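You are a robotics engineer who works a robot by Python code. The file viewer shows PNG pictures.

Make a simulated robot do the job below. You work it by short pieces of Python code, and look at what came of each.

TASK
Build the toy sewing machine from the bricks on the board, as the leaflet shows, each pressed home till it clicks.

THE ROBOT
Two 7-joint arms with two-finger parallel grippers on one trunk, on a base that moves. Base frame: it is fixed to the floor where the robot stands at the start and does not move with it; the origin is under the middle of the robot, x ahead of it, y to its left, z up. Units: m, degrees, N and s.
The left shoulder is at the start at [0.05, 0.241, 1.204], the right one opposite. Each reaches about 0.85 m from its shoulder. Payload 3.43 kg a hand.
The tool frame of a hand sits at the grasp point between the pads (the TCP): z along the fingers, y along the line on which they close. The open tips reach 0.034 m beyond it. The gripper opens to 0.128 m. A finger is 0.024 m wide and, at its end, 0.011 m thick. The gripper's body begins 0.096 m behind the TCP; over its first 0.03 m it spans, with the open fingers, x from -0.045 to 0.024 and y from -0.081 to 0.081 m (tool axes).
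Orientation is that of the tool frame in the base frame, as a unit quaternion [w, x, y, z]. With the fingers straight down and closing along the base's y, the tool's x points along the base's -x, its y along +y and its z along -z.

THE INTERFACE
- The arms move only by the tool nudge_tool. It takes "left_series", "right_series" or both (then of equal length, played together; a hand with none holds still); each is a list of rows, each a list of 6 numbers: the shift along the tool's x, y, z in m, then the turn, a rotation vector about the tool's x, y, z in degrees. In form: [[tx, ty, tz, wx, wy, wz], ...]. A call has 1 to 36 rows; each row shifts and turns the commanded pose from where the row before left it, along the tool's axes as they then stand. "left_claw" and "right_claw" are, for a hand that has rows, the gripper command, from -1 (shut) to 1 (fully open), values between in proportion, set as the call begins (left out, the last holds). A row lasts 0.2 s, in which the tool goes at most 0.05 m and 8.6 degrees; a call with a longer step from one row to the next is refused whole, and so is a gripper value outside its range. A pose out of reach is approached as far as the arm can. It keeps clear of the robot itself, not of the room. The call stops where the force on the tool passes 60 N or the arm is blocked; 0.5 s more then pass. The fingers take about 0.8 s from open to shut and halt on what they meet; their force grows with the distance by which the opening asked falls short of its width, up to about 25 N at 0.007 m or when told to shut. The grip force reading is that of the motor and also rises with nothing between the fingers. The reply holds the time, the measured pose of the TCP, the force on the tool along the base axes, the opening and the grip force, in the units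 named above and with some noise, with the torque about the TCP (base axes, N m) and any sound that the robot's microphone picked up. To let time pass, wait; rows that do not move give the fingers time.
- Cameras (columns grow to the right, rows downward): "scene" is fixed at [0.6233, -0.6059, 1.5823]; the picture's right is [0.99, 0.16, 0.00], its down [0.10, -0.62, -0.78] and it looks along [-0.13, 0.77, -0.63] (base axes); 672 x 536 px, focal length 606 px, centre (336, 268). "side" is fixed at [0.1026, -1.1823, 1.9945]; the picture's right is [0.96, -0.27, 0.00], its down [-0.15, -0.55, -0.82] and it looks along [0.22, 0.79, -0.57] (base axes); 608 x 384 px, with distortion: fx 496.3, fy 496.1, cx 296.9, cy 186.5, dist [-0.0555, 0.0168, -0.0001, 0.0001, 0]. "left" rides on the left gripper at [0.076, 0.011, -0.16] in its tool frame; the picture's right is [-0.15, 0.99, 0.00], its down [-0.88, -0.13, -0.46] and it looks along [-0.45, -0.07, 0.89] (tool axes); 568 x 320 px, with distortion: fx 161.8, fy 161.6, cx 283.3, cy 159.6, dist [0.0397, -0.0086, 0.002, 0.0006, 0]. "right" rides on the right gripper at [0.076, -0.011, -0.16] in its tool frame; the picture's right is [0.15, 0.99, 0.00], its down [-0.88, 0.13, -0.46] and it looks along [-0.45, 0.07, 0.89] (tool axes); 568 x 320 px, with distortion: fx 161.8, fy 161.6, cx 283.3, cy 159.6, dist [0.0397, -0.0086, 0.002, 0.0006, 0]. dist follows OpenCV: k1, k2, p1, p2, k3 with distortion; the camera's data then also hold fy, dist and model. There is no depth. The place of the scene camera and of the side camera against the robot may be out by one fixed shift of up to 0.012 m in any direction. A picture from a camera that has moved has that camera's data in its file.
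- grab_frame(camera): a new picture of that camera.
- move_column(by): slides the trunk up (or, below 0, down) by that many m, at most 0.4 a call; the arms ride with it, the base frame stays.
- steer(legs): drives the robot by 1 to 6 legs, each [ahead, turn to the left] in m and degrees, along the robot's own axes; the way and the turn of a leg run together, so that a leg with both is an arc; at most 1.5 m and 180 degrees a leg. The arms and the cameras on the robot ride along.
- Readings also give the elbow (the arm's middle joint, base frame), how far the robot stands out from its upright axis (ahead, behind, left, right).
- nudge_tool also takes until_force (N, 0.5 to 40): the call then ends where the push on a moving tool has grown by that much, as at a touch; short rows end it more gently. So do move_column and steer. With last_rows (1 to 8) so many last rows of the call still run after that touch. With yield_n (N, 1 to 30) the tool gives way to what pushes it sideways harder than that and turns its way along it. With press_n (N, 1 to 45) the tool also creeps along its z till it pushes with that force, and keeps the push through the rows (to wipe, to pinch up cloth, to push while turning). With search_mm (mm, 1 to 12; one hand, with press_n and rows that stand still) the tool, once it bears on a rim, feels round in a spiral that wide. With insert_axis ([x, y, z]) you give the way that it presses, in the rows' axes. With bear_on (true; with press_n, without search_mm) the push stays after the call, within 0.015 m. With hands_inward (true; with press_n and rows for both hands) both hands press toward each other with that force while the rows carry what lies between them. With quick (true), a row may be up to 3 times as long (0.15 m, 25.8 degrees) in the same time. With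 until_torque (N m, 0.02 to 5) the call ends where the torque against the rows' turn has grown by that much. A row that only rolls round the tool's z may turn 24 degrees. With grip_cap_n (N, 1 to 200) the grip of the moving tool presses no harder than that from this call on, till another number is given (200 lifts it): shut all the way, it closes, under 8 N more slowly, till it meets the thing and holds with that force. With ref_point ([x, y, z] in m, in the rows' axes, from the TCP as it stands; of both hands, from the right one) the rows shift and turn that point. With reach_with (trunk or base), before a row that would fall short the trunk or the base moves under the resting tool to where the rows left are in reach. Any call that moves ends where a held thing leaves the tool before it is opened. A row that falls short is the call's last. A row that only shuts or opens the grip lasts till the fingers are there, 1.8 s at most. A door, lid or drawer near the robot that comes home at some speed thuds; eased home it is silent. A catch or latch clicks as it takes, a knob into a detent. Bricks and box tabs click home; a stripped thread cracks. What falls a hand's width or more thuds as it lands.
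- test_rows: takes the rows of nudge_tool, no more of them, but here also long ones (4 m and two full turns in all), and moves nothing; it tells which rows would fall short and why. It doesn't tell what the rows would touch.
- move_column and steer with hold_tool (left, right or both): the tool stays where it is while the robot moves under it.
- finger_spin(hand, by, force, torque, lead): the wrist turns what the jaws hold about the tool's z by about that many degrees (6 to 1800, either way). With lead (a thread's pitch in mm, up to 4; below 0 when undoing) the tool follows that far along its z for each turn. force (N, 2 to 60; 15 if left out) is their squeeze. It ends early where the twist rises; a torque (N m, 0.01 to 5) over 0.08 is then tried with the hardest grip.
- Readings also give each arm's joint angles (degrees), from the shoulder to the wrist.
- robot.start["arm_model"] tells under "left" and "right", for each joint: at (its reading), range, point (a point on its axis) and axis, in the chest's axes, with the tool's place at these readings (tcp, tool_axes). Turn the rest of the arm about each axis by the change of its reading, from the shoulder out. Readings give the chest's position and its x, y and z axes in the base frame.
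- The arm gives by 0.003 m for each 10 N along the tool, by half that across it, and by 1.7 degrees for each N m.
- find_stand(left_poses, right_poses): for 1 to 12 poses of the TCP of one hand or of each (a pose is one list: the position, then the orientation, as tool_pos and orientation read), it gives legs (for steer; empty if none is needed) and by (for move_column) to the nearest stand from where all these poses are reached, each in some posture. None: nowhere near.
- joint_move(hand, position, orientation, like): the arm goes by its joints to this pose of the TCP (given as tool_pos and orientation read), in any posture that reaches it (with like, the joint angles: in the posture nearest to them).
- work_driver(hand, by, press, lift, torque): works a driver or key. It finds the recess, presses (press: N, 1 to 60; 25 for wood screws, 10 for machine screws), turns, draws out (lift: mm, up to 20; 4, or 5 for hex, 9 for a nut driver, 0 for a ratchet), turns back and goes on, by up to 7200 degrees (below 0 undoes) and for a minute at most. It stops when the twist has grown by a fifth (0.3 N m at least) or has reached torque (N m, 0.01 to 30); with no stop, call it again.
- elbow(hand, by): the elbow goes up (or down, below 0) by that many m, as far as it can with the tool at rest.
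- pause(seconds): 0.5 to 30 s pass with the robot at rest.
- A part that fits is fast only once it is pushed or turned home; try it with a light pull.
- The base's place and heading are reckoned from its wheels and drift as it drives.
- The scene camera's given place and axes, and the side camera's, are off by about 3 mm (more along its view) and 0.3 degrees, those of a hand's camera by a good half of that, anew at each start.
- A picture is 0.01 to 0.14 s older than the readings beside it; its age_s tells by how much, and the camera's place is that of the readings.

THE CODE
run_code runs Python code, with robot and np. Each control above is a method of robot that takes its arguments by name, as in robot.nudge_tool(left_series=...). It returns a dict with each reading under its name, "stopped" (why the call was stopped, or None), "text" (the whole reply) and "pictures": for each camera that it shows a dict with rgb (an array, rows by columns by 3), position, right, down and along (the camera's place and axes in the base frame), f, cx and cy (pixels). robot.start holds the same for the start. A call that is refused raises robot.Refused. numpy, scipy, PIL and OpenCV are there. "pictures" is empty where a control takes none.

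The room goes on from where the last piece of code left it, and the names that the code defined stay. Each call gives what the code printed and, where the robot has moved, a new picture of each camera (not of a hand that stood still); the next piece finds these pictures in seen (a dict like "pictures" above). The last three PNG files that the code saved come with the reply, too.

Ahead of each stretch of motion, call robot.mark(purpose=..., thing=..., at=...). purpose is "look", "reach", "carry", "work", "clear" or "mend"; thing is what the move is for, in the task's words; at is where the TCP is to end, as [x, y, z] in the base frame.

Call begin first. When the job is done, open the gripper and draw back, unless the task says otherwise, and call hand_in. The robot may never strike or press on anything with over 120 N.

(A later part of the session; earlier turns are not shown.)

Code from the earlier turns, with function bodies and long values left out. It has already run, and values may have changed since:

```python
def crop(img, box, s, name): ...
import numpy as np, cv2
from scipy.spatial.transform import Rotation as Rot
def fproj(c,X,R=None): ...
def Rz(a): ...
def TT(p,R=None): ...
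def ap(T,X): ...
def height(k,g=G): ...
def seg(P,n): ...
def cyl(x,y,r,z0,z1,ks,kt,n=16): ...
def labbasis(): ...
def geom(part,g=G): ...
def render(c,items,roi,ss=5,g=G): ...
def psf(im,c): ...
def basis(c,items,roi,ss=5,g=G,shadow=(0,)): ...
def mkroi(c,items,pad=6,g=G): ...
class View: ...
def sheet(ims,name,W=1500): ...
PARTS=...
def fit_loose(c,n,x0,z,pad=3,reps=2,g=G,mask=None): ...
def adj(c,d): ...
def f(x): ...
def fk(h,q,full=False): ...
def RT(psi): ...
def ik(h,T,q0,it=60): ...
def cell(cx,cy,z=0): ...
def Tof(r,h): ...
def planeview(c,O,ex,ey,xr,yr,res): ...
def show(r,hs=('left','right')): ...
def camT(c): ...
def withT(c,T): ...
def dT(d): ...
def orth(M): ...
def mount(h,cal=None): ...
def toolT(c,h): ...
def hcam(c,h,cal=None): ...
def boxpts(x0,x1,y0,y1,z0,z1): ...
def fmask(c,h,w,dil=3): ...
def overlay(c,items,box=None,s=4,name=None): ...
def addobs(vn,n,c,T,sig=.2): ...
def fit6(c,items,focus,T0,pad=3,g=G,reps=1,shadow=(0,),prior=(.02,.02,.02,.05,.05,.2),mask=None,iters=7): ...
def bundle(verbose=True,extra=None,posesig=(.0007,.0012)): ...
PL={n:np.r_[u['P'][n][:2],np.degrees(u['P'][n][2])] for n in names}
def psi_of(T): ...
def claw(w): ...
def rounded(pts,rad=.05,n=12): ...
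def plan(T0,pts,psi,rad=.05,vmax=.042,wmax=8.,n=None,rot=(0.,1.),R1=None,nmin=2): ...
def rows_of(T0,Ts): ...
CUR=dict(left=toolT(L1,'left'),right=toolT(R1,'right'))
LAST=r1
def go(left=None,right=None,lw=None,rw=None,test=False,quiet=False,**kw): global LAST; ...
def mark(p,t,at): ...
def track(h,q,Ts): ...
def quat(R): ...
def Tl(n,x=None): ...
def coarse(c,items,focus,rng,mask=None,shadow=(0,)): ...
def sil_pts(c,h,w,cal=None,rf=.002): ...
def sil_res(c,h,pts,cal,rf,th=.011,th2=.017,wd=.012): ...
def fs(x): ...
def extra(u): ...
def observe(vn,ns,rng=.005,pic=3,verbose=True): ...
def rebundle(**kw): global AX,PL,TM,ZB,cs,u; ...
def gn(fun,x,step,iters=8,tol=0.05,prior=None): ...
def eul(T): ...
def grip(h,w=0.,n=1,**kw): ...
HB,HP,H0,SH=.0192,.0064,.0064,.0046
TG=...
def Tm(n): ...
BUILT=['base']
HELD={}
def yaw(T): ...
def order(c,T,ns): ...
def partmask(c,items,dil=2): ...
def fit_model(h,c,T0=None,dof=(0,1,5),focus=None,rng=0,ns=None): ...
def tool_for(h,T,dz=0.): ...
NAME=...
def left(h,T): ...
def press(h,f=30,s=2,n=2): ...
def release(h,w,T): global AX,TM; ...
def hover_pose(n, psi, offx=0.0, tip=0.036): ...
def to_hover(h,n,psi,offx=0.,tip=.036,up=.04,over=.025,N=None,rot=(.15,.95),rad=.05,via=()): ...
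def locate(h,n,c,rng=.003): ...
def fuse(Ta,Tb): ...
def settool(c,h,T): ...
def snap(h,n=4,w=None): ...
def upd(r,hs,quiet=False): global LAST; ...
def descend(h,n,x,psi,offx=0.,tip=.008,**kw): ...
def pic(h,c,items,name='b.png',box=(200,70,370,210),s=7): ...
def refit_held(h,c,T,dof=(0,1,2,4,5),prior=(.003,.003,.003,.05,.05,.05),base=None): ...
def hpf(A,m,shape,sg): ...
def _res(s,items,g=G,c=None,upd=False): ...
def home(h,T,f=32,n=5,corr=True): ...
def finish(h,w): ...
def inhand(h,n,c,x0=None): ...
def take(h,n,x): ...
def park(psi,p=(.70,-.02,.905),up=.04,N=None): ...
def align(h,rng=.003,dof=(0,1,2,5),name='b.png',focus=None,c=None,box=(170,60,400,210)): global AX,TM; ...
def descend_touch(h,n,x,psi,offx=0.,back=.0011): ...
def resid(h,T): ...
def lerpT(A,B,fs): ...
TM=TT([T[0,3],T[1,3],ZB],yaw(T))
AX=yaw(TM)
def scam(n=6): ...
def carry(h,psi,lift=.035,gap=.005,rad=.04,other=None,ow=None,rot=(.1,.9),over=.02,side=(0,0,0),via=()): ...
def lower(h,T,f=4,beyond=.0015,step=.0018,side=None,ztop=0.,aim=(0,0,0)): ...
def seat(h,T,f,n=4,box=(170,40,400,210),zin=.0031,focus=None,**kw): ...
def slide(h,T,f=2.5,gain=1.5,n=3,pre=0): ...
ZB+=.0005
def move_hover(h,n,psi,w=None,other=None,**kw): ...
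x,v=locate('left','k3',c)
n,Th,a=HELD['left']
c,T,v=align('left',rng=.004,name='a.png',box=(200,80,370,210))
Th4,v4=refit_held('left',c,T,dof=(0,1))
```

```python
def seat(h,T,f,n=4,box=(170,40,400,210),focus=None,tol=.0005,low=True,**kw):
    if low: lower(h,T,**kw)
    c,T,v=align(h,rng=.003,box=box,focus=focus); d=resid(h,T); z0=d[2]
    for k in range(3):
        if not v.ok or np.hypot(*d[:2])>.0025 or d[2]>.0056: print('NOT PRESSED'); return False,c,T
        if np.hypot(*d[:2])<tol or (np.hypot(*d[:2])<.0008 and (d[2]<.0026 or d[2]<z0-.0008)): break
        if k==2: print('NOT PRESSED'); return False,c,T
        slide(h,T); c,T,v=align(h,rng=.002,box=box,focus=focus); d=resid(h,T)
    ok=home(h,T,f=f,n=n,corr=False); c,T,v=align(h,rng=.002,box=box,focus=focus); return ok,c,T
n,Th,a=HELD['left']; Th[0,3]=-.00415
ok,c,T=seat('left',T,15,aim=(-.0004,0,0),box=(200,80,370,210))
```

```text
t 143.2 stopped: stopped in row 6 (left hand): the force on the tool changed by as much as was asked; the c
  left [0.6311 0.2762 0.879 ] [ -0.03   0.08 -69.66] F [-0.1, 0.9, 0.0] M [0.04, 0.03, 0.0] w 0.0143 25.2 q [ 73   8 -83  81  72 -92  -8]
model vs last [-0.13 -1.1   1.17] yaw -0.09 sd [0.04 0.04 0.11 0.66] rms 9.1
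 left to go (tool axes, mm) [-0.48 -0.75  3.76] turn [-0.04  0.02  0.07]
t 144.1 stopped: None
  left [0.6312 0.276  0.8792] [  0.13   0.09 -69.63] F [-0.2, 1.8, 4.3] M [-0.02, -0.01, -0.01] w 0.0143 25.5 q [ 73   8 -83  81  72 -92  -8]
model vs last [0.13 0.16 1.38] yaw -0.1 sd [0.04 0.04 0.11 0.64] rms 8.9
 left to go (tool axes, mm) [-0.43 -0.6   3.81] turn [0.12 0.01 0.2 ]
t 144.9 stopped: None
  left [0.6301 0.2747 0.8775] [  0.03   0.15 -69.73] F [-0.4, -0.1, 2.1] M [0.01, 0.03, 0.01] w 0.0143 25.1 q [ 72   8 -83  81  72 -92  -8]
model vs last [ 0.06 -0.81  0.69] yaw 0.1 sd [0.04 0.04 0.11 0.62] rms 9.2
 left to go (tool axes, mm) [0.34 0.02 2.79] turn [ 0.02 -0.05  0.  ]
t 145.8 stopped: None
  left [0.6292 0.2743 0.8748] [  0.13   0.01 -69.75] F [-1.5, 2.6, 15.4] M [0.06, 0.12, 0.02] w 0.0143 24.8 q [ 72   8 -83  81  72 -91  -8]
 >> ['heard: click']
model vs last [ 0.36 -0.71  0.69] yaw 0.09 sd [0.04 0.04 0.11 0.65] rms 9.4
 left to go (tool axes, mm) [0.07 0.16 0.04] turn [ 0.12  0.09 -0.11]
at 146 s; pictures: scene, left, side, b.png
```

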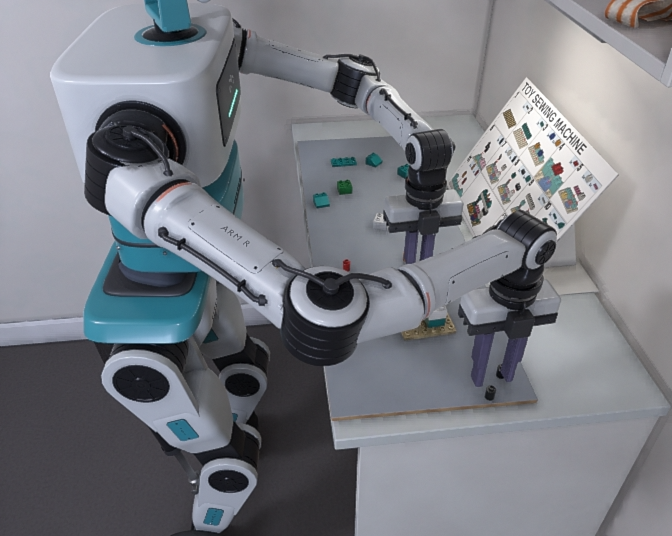

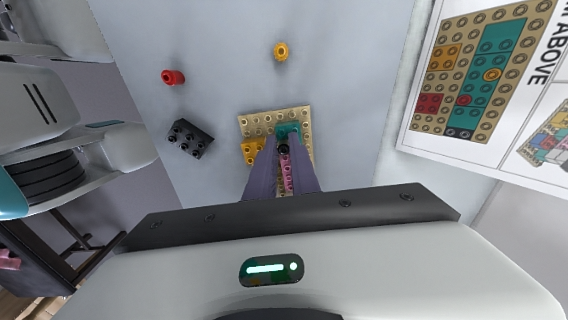

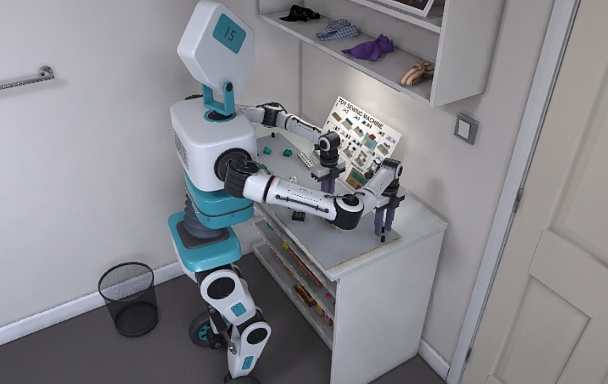

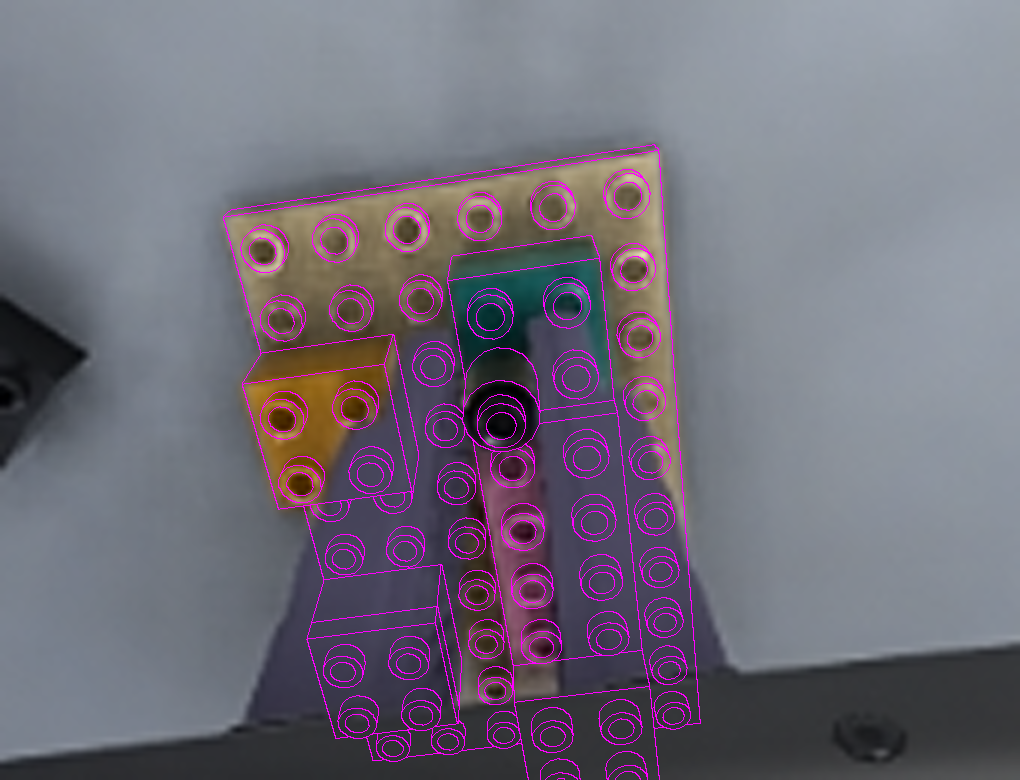

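```python
def slide(h,T,f=2.5,extra=.001,n=3,pre=0):
    D=np.linalg.inv(CUR[h])@tool_for(h,T); rv=np.degrees(Rot.from_matrix(D[:3,:3]).as_rotvec()); d=D[:2,3]; d=d*(1+extra/np.linalg.norm(d))
    rows=[[0.]*6]*pre+[[float(d[0]/n),float(d[1]/n),0,0,0,float(rv[2]/n) if PARTS[HELD[h][0]][0]!='round' else 0.]]*n
    r=robot.nudge_tool(**{h+'_series':rows},press_n=f); upd(r,[h]); return r
def release(h,w,T):
    n=HELD[h][0]; r=robot.nudge_tool(**{h+'_series':[[0,0,-.0012,0,0,0],[0.]*6,[0.]*6],h+'_claw':claw(w)}); upd(r,[h]); del HELD[h]; BUILT.append(n)
    assert r[h+'_gripper_force']<3 and r[h+'_gripper_width']>w-.003
finish('left',.028)
move_hover('left','k4',-45,up=.04,over=.035,tip=.035)
c=snap('right'); x,v=locate('right','k2',c)
if v.rms<10:
    descend('right','k2',x,psi_of(CUR['right']),tip=.009,rw=.028); c0=snap('right'); x0,v0=locate('right','k2',c0,rng=.002)
    c,v2=take('right','k2',x0); sheet([v.pic(8),v0.pic(8),v2.pic(8)],'a.png'); q0=ap(np.linalg.inv(c0['tool']),[*x0[:2],ZB]); print(q0*1000)
    pic('right',c,[(PARTS['k2'],c['tool']@HELD['right'][1])],'b.png',(250,115,320,175),14)
```

```text
t 146.4 stopped: None
  left [0.6293 0.2743 0.8748] [  0.03   0.04 -69.75] F [-0.9, 1.1, 2.7] M [0.04, 0.0, 0.02] w 0.0143 25.5 q [ 72   8 -83  81  72 -91  -8]
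t 147.1 stopped: None
  left [0.6293 0.2752 0.8752] [  0.01   0.03 -69.72] F [0.5, 1.0, 0.0] M [-0.02, -0.03, 0.01] w 0.0287 0.1 q [ 72   8 -83  81  72 -91  -8]
20 rows: every row is in reach
t 151.6 stopped: None
  left [0.5556 0.8927 0.8762] [ -0.03  -0.01 -45.18] F [0.5, -0.1, -1.4] M [0.02, 0.02, 0.01] w 0.0287 0.1 q [ 69  61 -71  46  82 -84 -72]
  aim [0.5559 0.8931 0.8773]
located k2 [0.7654 0.037  0.    ] vs [ 0.4 -1.2  0. ] rms 4.4
t 152.6 stopped: None
  right [0.7646 0.0383 0.8517] [  0.08   0.22 -69.25] F [0.2, -0.2, 0.0] M [0.0, 0.01, -0.04] w 0.0285 0.1 q [  71   39  -79   74 -104   84  -67]
  aim [0.7654 0.037  0.8513]
located k2 [0.7643 0.0376 0.    ] vs [-0.6 -0.7  0. ] rms 4.8
t 153.4 stopped: None
  right [0.7645 0.0381 0.8517] [  0.09   0.22 -69.25] F [0.0, -0.5, -0.4] M [0.03, 0.03, 0.02] w 0.0145 24.6 q [  71   39  -79   74 -104   84  -67]
in hand k2 [-0.86 -0.07 44.4 ] yaw seen 0 rms 3.9
[-0.78707527 -0.55642049 44.3397146 ]
at 153 s; pictures: scene, right, left, side, a.png, b.png
```

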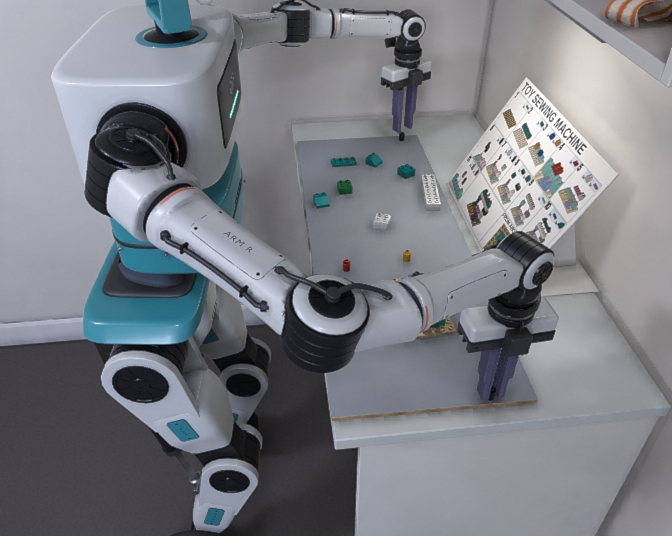

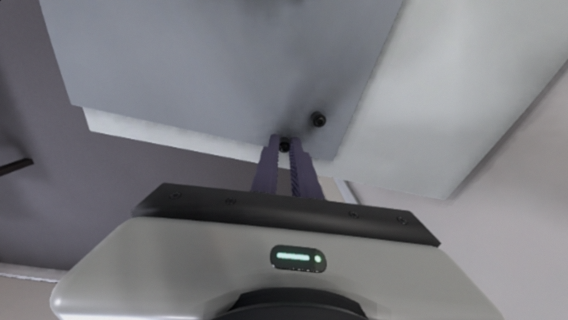

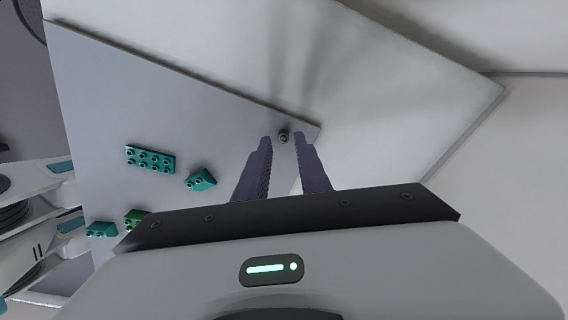

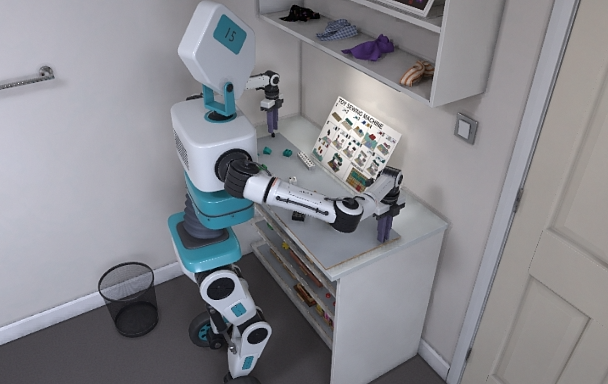

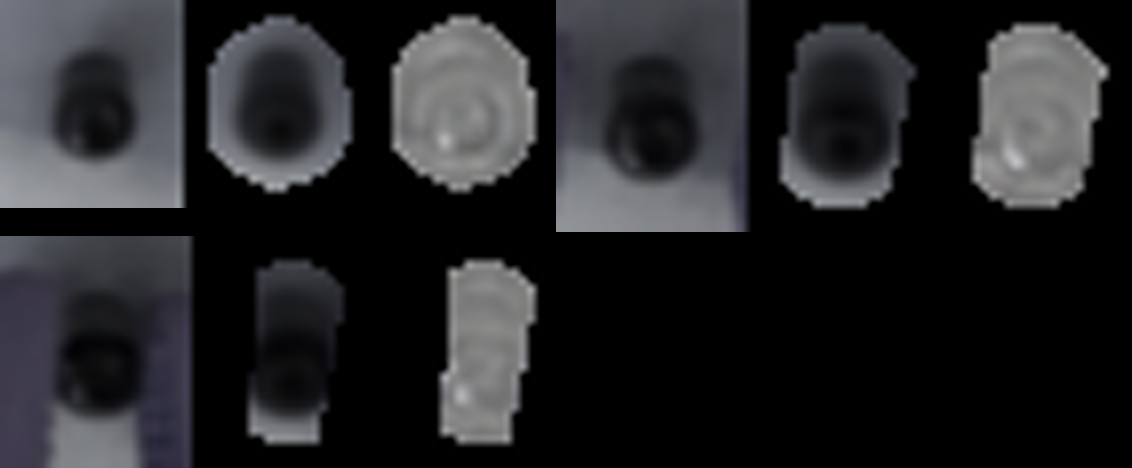

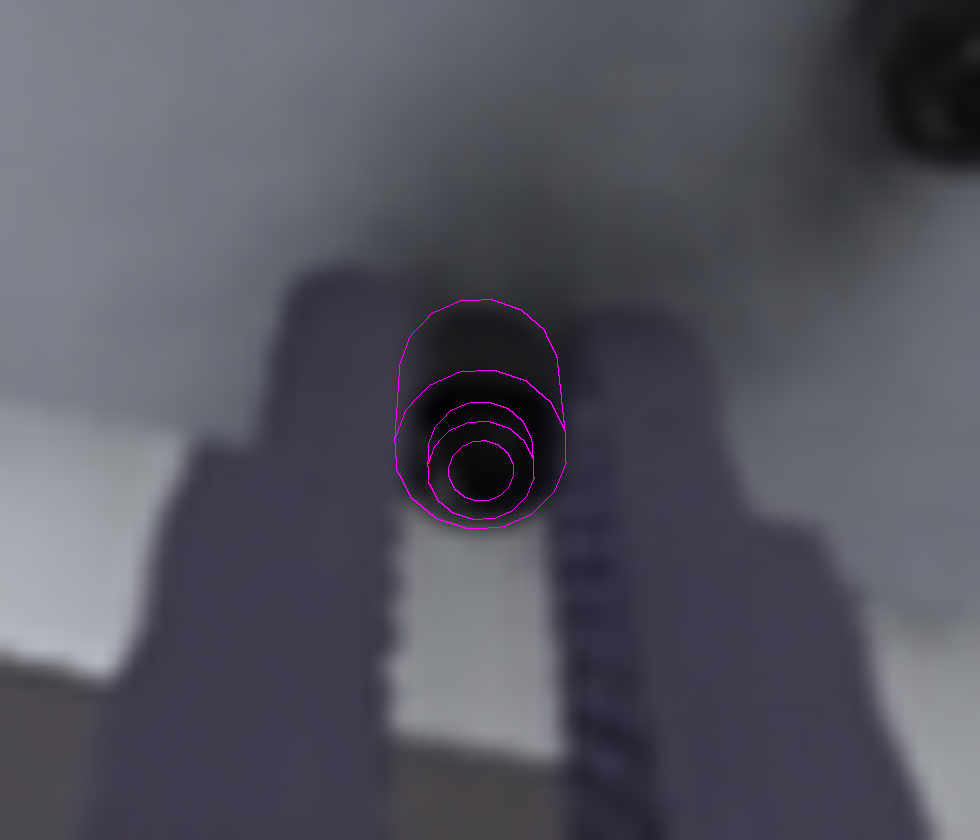

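```python
carry('right',AX-45,lift=.068,over=.033,rad=[.035,.015],side=(-.001,.001,0),rot=(.1,.7))
c,T,v=align('right',rng=.005,name='a.png',box=(190,90,380,210))
```

```text
14 rows: every row is in reach
t 156.7 stopped: None
  right [0.6407 0.2911 0.8866] [   0.05    0.18 -114.5 ] F [0.2, 0.0, 0.4] M [-0.02, -0.01, 0.0] w 0.0145 24.6 q [  72   10  -80   81 -108   93   14]
  aim [0.6409 0.2931 0.8869] -114.64
model vs last [0.87 1.11 0.43] yaw 0.34 sd [0.08 0.07 0.17 0.74] rms 6.0
 left to go (tool axes, mm) [0.53 0.46 8.89] turn [-0.04  0.04 -0.2 ]
at 157 s; pictures: scene, right, side, a.png
```

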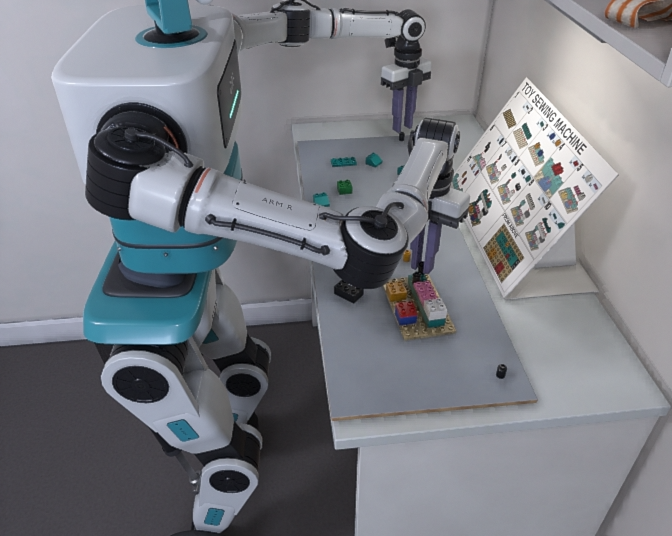

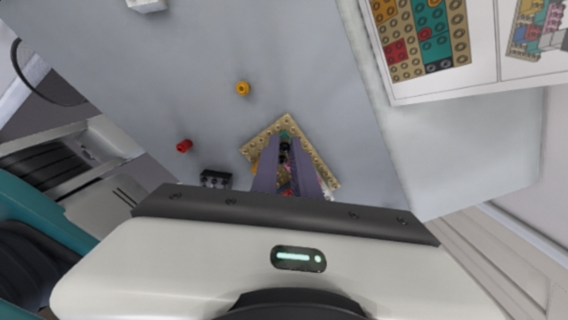

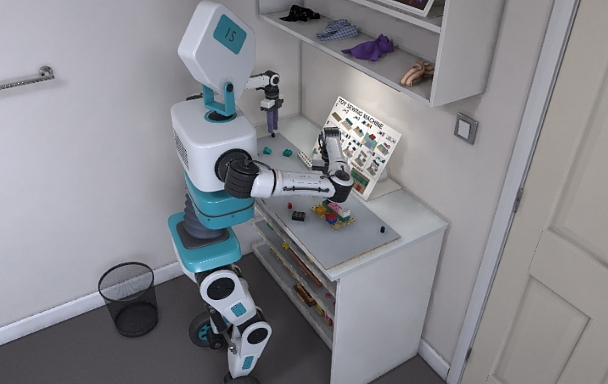

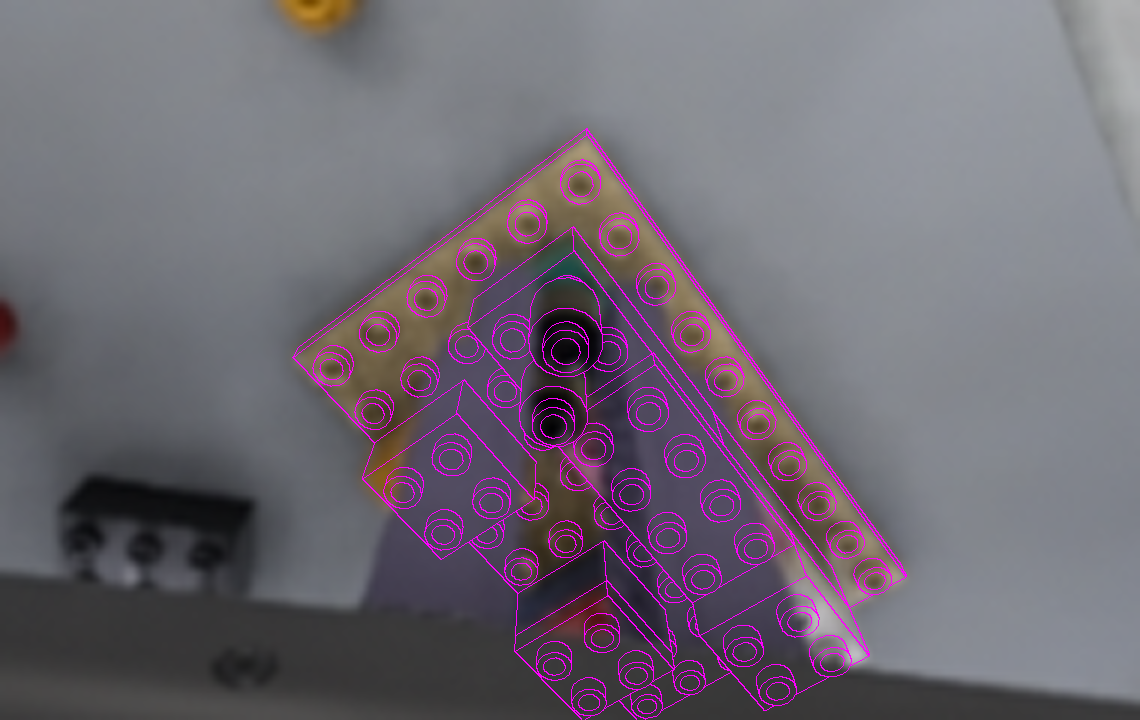

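```python
ok,c,T=seat('right',T,15,box=(190,90,380,210))
```

```text
t 158.3 stopped: stopped in row 6 (right hand): the force on the tool changed by as much as was asked; the 
  right [0.6411 0.2933 0.8809] [   0.01    0.13 -114.53] F [-0.1, -1.0, 0.3] M [0.02, 0.02, 0.03] w 0.0145 25.3 q [  72    9  -81   80 -108   93   13]
model vs last [-1.2  -0.29 -0.02] yaw -0.02 sd [0.07 0.06 0.15 0.65] rms 6.0
 left to go (tool axes, mm) [-1.    0.01  3.59] turn [-0.08  0.09 -0.21]
t 159.2 stopped: None
  right [0.64   0.2917 0.8796] [   0.05    0.22 -114.53] F [0.9, 1.1, 1.7] M [0.01, 0.0, 0.01] w 0.0145 25.0 q [  72   10  -81   81 -109   92   14]
model vs last [-0.01 -1.17 -0.23] yaw -0.21 sd [0.06 0.06 0.14 0.64] rms 6.0
 left to go (tool axes, mm) [ 0.2  -0.35  2.55] turn [-0.04 -0.    0.  ]
t 160.1 stopped: None
  right [0.6399 0.2913 0.8769] [   0.11    0.23 -114.62] F [-0.8, -2.3, 15.5] M [-0.08, 0.09, -0.02] w 0.0145 25.0 q [  72   10  -81   80 -109   92   13]
 >> ['heard: click']
model vs last [ 0.66 -0.13  0.08] yaw 0.17 sd [0.07 0.05 0.14 0.57] rms 5.8
 left to go (tool axes, mm) [-0.08 -0.18 -0.5 ] turn [ 0.02 -0.01 -0.26]
at 160 s; pictures: scene, right, side, b.png
```

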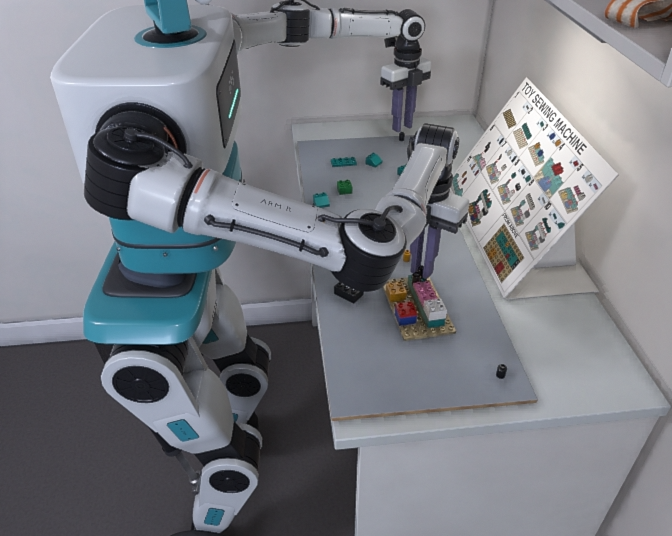

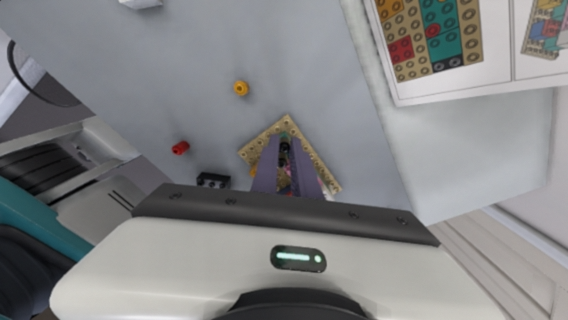

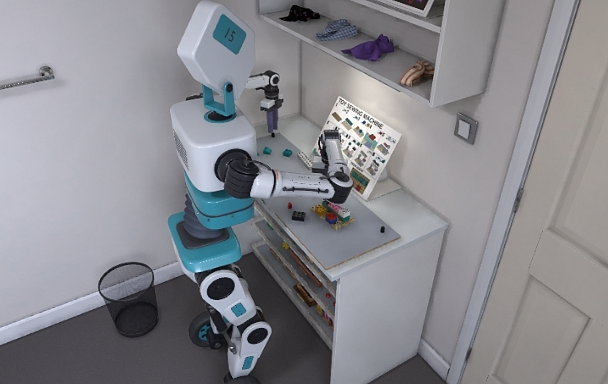

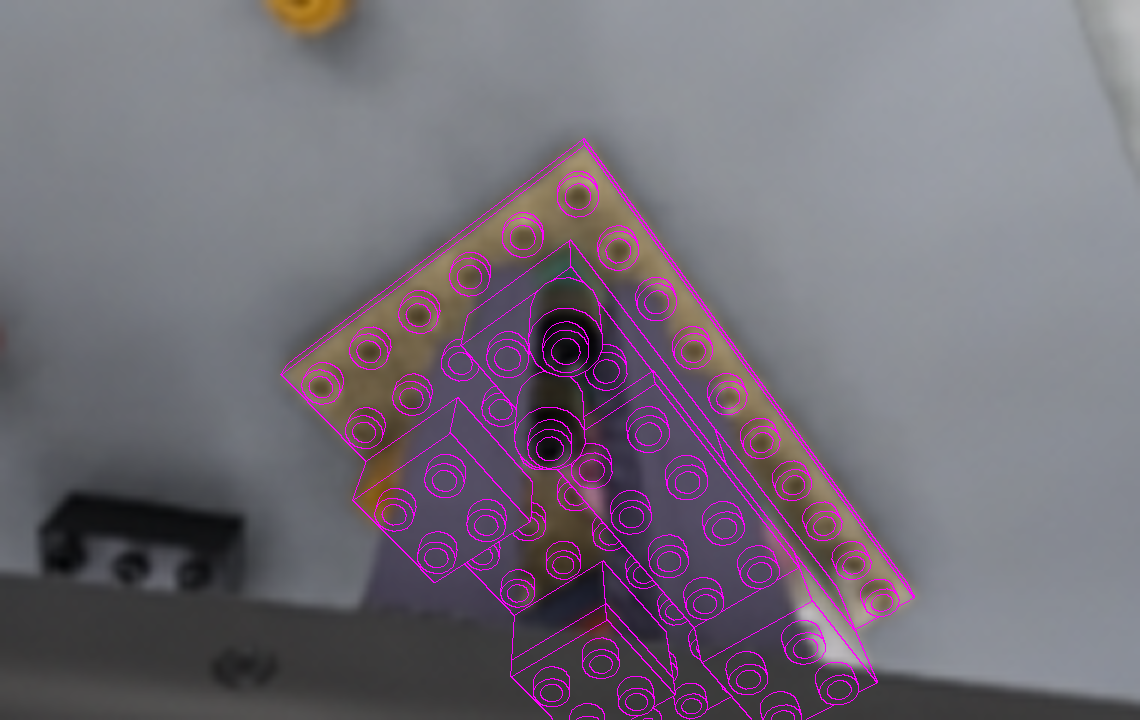

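```python
finish('right',.027)
move_hover('right','k1',AX-45,up=.045,over=.03,tip=.036,rad=[.018,.04])
def pick_round(h,n,psi=None,offx=0.,tip=.009,w=None):
    c=snap(h); x,v=locate(h,n,c); assert v.rms<13
    descend(h,n,x,psi_of(CUR[h]) if psi is None else psi,offx=offx,tip=tip,**{h[0]+'w':w}); c0=snap(h); x0,v0=locate(h,n,c0,rng=.002)
    c,v2=take(h,n,x0); sheet([v.pic(6),v0.pic(6),v2.pic(6)],'a.png'); q0=ap(np.linalg.inv(c0['tool']),[*x0[:2],ZB]); print('  before closing',(q0*1000).round(2))
    Th=HELD[h][1]
    if abs(Th[0,3]-q0[0])<.001: Th[0,3]=(Th[0,3]+q0[0])/2
    return c
c=pick_round('left','k4')
carry('left',-60,lift=.07,over=.02,rad=[.04,.025])
c,T,v=align('left',rng=.005,box=(190,80,380,210))
```

```text
t 160.7 stopped: None
  right [0.6399 0.2914 0.877 ] [   0.03    0.19 -114.53] F [0.1, -0.6, 2.6] M [-0.01, -0.04, -0.02] w 0.0145 25.2 q [  72   10  -81   81 -109   92   14]
t 161.6 stopped: None
  right [0.6398 0.2912 0.8769] [   0.02    0.19 -114.53] F [0.2, 0.0, 0.7] M [0.01, 0.0, 0.01] w 0.0277 0.1 q [  72   10  -81   81 -109   92   14]
11 rows: every row is in reach
t 164.1 stopped: None
  right [0.7853 0.0855 0.8808] [   0.21   -0.07 -114.5 ] F [0.1, -0.6, 0.2] M [0.02, -0.02, -0.01] w 0.0277 0.0 q [  74   30  -78   66 -104   88  -21]
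  aim [0.7842 0.0868 0.8783]
located k4 [0.5554 0.8922 0.    ] vs [-0.5 -0.9  0. ] rms 8.0
t 165.0 stopped: None
  left [0.5571 0.8918 0.8503] [  0.01  -0.06 -45.22] F [0.4, 0.5, 0.7] M [0.02, -0.03, 0.02] w 0.0287 0.1 q [ 67  59 -71  42  83 -81 -73]
  aim [0.5554 0.8922 0.8513]
located k4 [0.5547 0.8941 0.    ] vs [-1.2  1.   0. ] rms 9.4
t 165.8 stopped: None
  left [0.5578 0.892  0.851 ] [ -0.01  -0.03 -45.14] F [0.0, -0.2, -0.1] M [0.04, 0.02, 0.0] w 0.0144 25.0 q [ 67  59 -71  42  83 -81 -73]
in hand k4 [ 1.58 -0.77 43.68] yaw seen 0 rms 8.8
  before closing [ 3.39 -0.08 43.01]
23 rows: every row is in reach
t 170.8 stopped: None
  left [0.6286 0.2684 0.9037] [  0.06  -0.11 -60.1 ] F [-0.4, -0.5, -0.3] M [-0.01, 0.01, 0.05] w 0.0144 25.6 q [ 73   7 -80  82  72 -96   3]
  aim [0.6312 0.2689 0.9054] -60.0
model vs last [-0.43 -0.5   0.3 ] yaw -0.16 sd [0.04 0.04 0.11 0.71] rms 9.7
 left to go (tool axes, mm) [-0.36  2.13  7.62] turn [0.07 0.08 0.06]
at 171 s; pictures: scene, right, left, side, a.png, b.png
```

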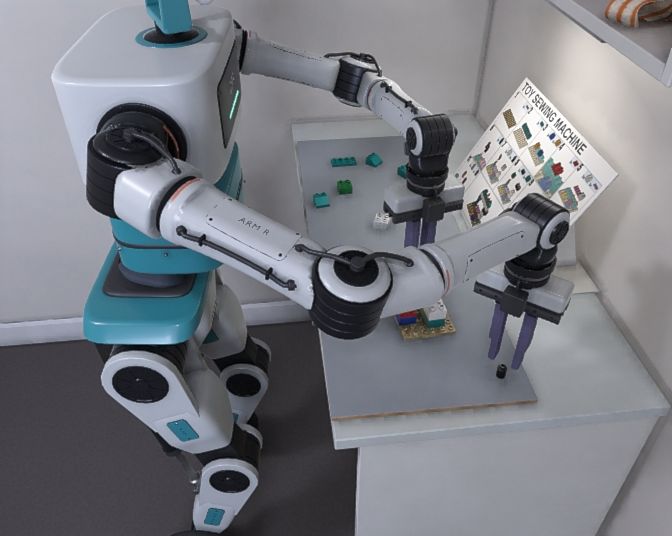

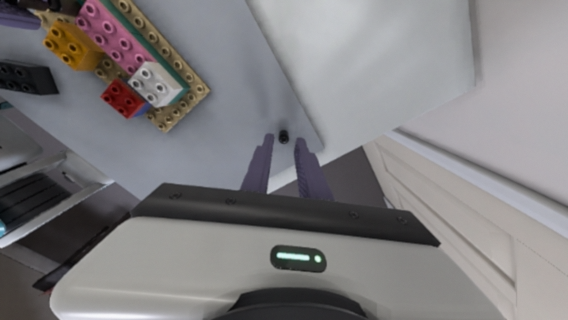

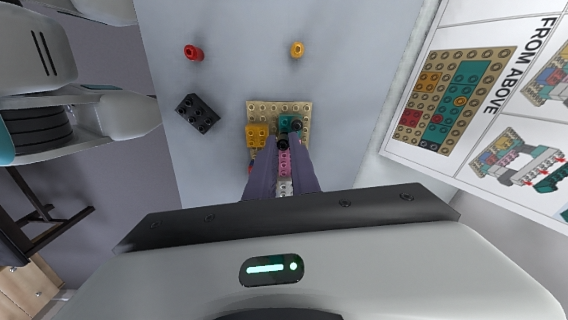

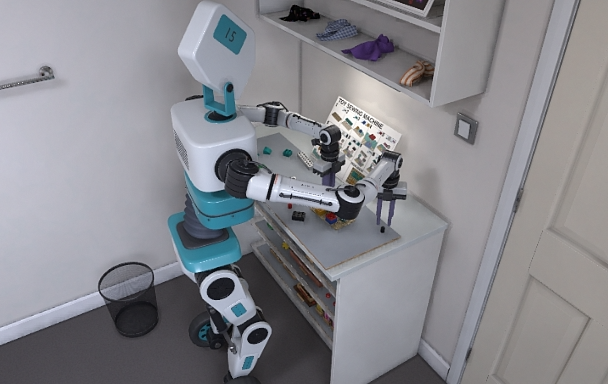

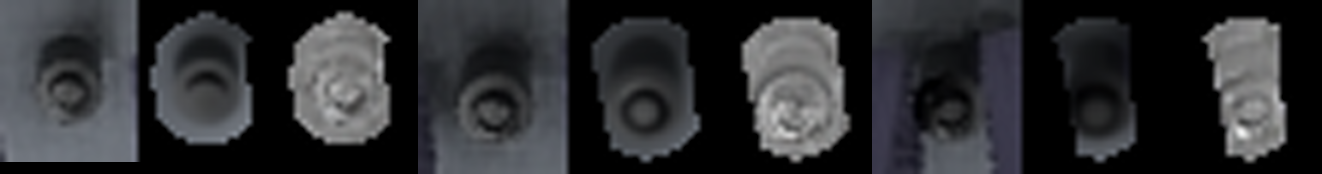

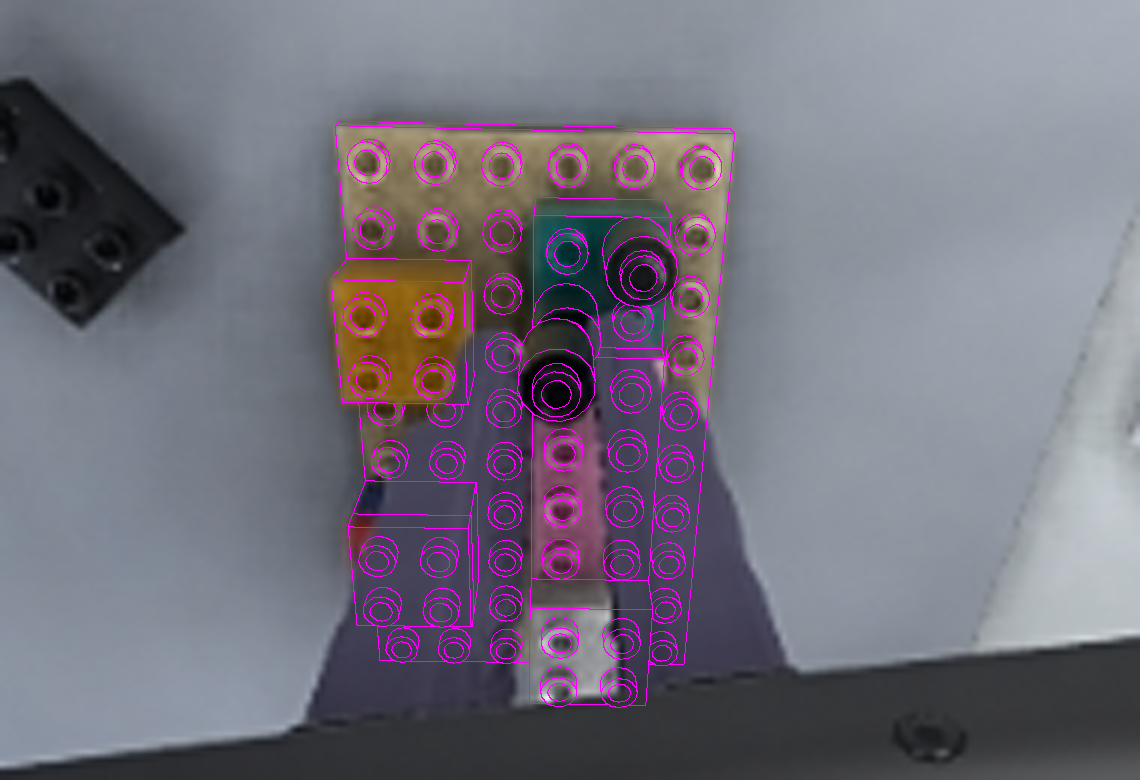

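```python
n,Th,a=HELD['left']; ims=[]
for x0 in(.001,.002,.003,.004):
    B=Th.copy(); B[0,3]=x0; B[1,3]=-.0002; Th4,v4=refit_held('left',c,T,dof=(0,1),base=B); ims.append(v4.pic(6))
sheet(ims,'a.png')
B=Th4.copy(); sheet([overlay(hcam(c,'left'),[(PARTS['k4'],c['tool']@B)],(260,120,310,170),14),np.array(crop(np.clip(c['f32']*1.8,0,255).astype(np.uint8),(260,120,310,170),14,'/tmp/t.png'))],'b.png')
```

```text
held [ 0.75 -0.17 43.68] rot [ 0.03 -0.01 89.8 ] sd [0.07 0.06] 5.2
held [ 0.76 -0.16 43.68] rot [ 0.03 -0.01 89.8 ] sd [0.07 0.06] 5.2
held [ 0.75 -0.16 43.68] rot [ 0.03 -0.01 89.8 ] sd [0.07 0.06] 5.2
held [ 0.69 -0.2  43.68] rot [ 0.03 -0.01 89.8 ] sd [0.08 0.06] 5.3
at 171 s; pictures: a.png, t.png, b.png
```

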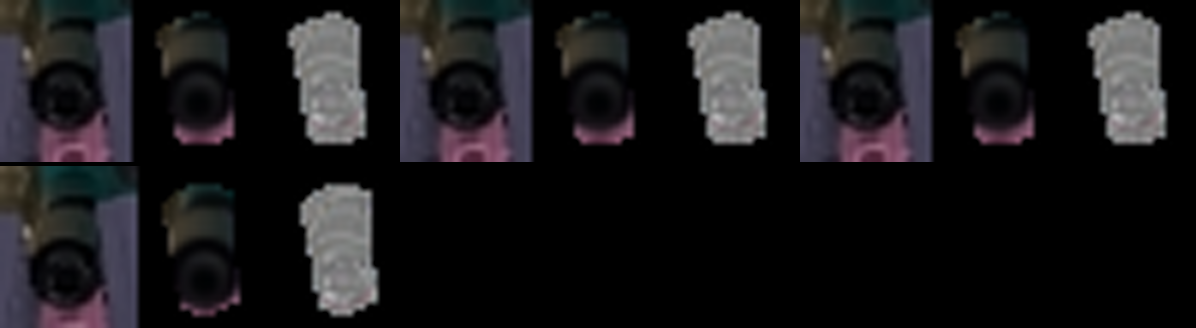

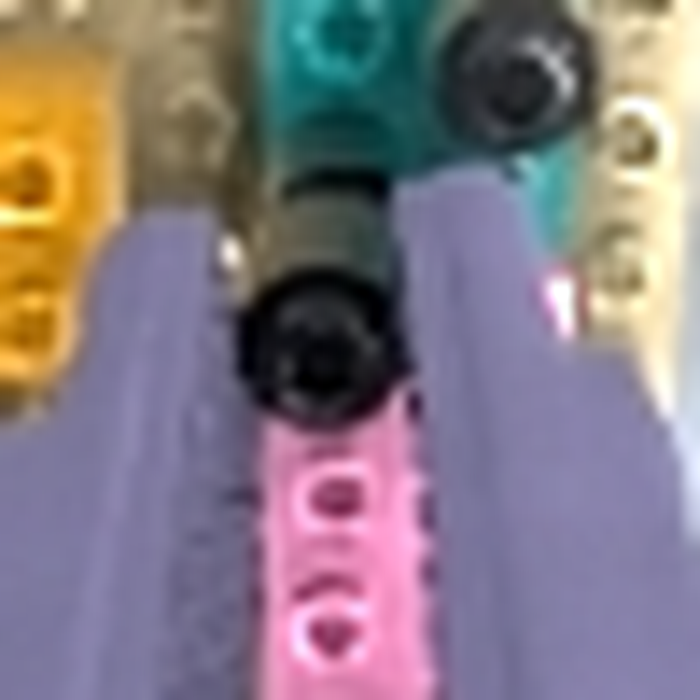

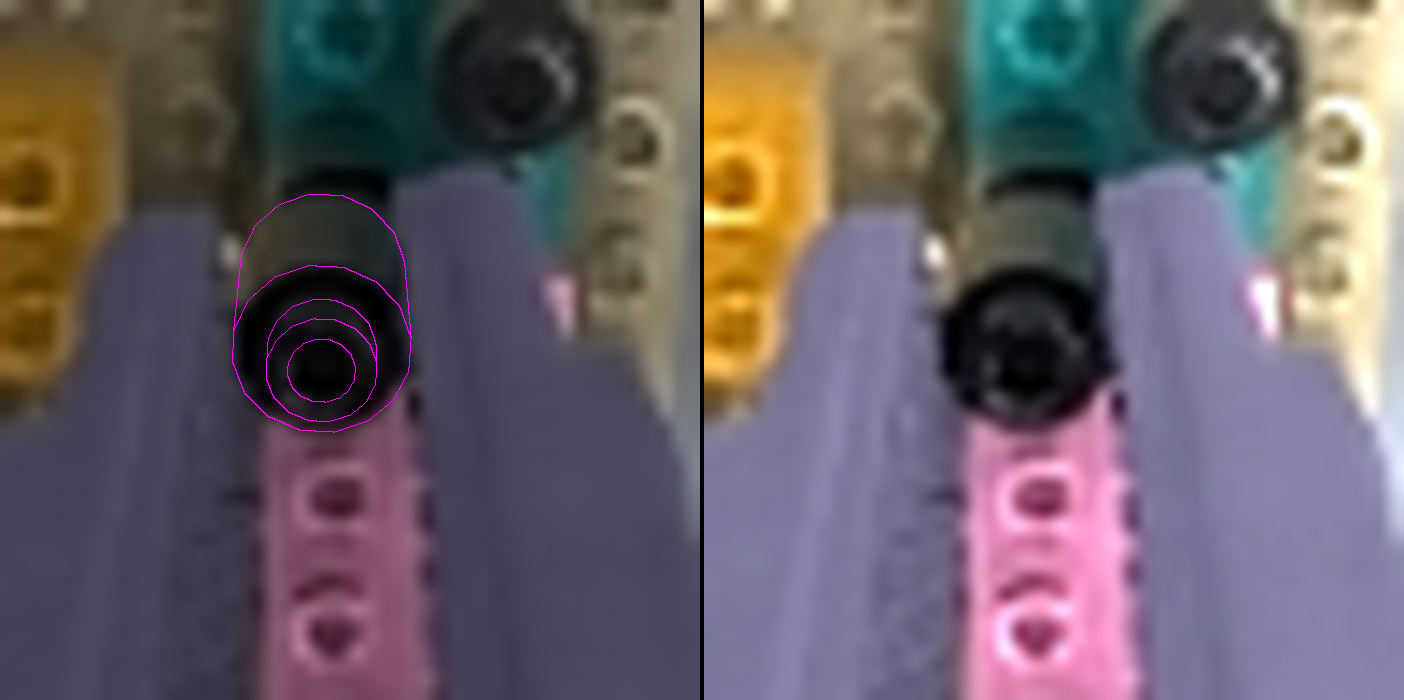

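```python
Th[0,3]=.0009; Th[1,3]=-.0002
ok,c,T=seat('left',T,15,box=(190,80,380,210))
```

```text
t 173.0 stopped: stopped in row 8 (left hand): the force on the tool changed by as much as was asked; the c
  left [0.6311 0.2696 0.8992] [  0.11  -0.18 -60.08] F [0.4, 0.7, 1.3] M [0.01, 0.01, 0.06] w 0.0144 25.1 q [ 73   7 -80  82  72 -95   2]
model vs last [ 1.17  0.64 -0.02] yaw -0.15 sd [0.05 0.05 0.13 0.76] rms 9.3
 left to go (tool axes, mm) [-0.75 -0.19  3.47] turn [0.13 0.15 0.23]
t 174.1 stopped: None
  left [0.6321 0.268  0.8975] [ -0.07  -0.05 -60.08] F [0.3, 0.9, 0.4] M [0.04, 0.02, -0.01] w 0.0144 24.6 q [ 73   7 -80  81  72 -95   2]
model vs last [ 0.83  0.34 -0.96] yaw 0.07 sd [0.05 0.05 0.12 0.77] rms 9.6
 left to go (tool axes, mm) [ 0.27 -0.08  2.65] turn [-0.06  0.02  0.15]
t 175.1 stopped: None
  left [0.6329 0.2676 0.8954] [  0.16  -0.22 -60.11] F [-1.6, -0.1, 16.0] M [0.06, 0.17, 0.0] w 0.0144 24.8 q [ 72   7 -80  81  71 -95   2]
 >> ['heard: click']
model vs last [0.66 0.85 0.15] yaw -0.05 sd [0.04 0.05 0.12 0.76] rms 9.5
 left to go (tool axes, mm) [ 0.2   0.16 -0.51] turn [0.17 0.18 0.17]
at 175 s; pictures: scene, left, side, b.png
```

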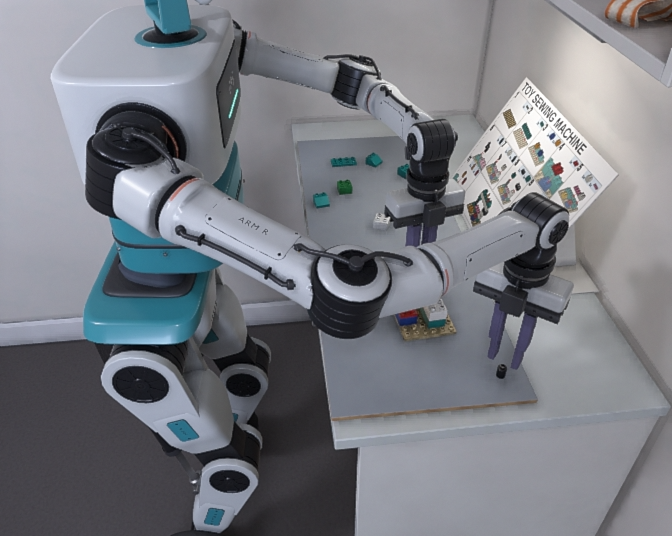

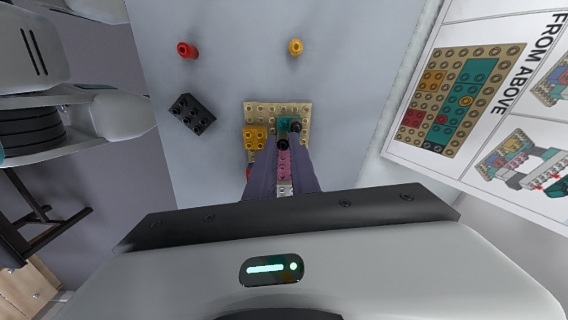

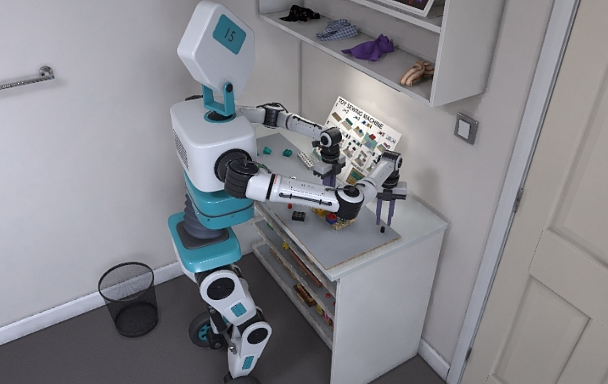

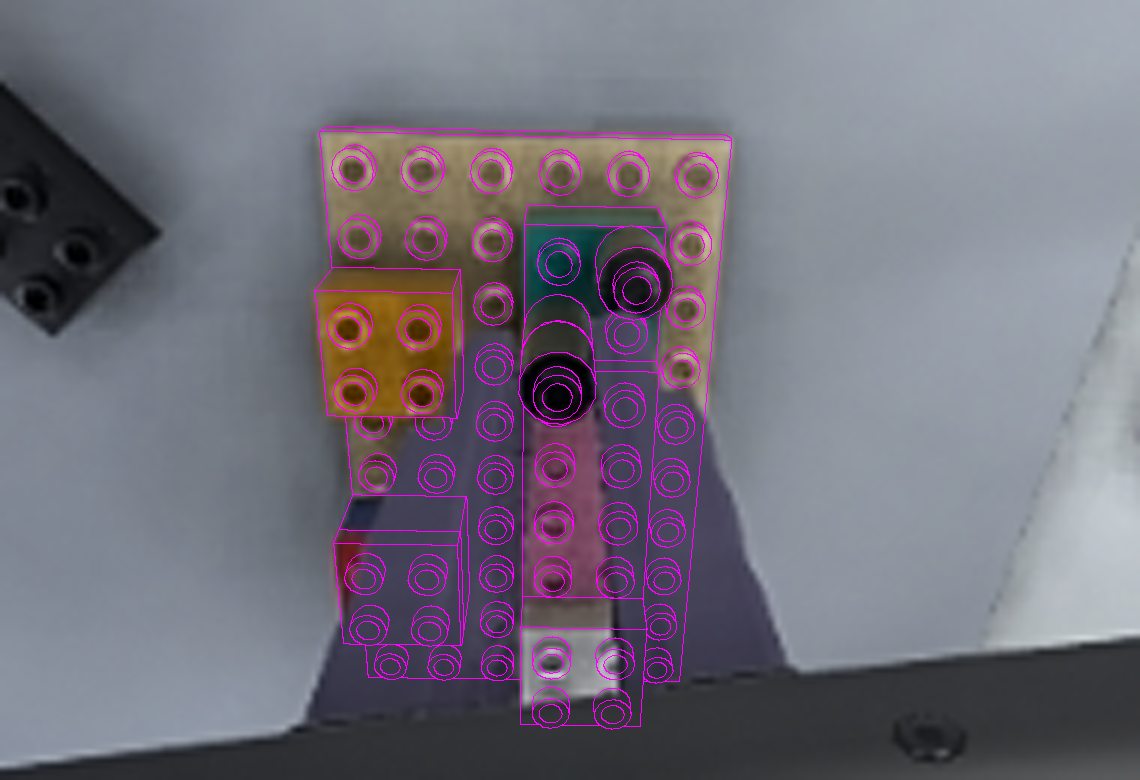

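```python
finish('left',.030)
move_hover('left','whiteB',PL['whiteB'][2]-90,.046,up=.035,over=.03,tip=.035,rad=[.016,.04])
c=pick_round('right','k1')
carry('right',AX-45,lift=.078,over=.028,rad=[.04,.014],side=(-.001,.001,0))
c,T,v=align('right',rng=.005,box=(190,90,380,210))
Th4,v4=refit_held('right',c,T,dof=(0,1))
```

```text
t 175.8 stopped: None
  left [0.633  0.2678 0.8954] [  0.13  -0.22 -60.11] F [-0.2, -0.6, 2.2] M [0.01, 0.03, 0.0] w 0.0144 24.6 q [ 72   7 -80  81  72 -95   2]
t 176.5 stopped: None
  left [0.6313 0.2695 0.8951] [  0.11  -0.09 -59.97] F [-0.1, 0.6, 0.2] M [0.01, 0.0, -0.01] w 0.0295 0.2 q [ 72   7 -80  82  71 -95   2]
10 rows: every row is in reach
t 179.0 stopped: None
  left [0.5462 0.4821 0.8781] [ -0.21   0.09 -97.86] F [-1.0, 0.0, 0.1] M [-0.02, 0.04, -0.04] w 0.0457 0.2 q [ 67  48 -79 112  74 -90 -45]
  aim [0.5453 0.4823 0.8773]
located k1 [0.7839 0.0855 0.    ] vs [-0.3 -1.2  0. ] rms 3.6
t 180.3 stopped: None
  right [0.7837 0.0862 0.8514] [   0.26   -0.15 -114.53] F [0.1, 0.3, 0.8] M [-0.02, -0.01, 0.0] w 0.0277 0.0 q [  72   30  -78   65 -106   86  -22]
  aim [0.7839 0.0855 0.8513]
located k1 [0.7842 0.0857 0.    ] vs [-0.  -1.1  0. ] rms 4.0
t 181.0 stopped: None
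  right [0.7833 0.0857 0.8515] [  -0.01    0.28 -114.52] F [0.0, -0.6, 0.4] M [-0.02, -0.02, 0.0] w 0.0145 24.1 q [  72   30  -78   65 -105   85  -22]
in hand k1 [-0.44 -0.05 44.18] yaw seen 0 rms 5.8
  before closing [-0.22  0.5  44.14]
13 rows: every row is in reach
t 183.9 stopped: None
  right [0.6422 0.2914 0.9045] [  -0.17    0.03 -114.58] F [0.6, -0.3, 0.6] M [-0.02, -0.02, 0.02] w 0.0145 25.0 q [  75   10  -81   81 -105   94   14]
  aim [0.6424 0.2904 0.9059] -114.65
model vs last [-1.08 -0.61 -0.09] yaw 0.45 sd [0.1  0.09 0.22 0.89] rms 6.0
 left to go (tool axes, mm) [-2.06 -0.95  8.32] turn [-0.17  0.25 -0.39]
held [-0.85  0.08 44.17] rot [-0.28 -0.01 89.9 ] sd [0.1  0.09] 5.2
at 184 s; pictures: scene, right, left, side, a.png, b.png
```

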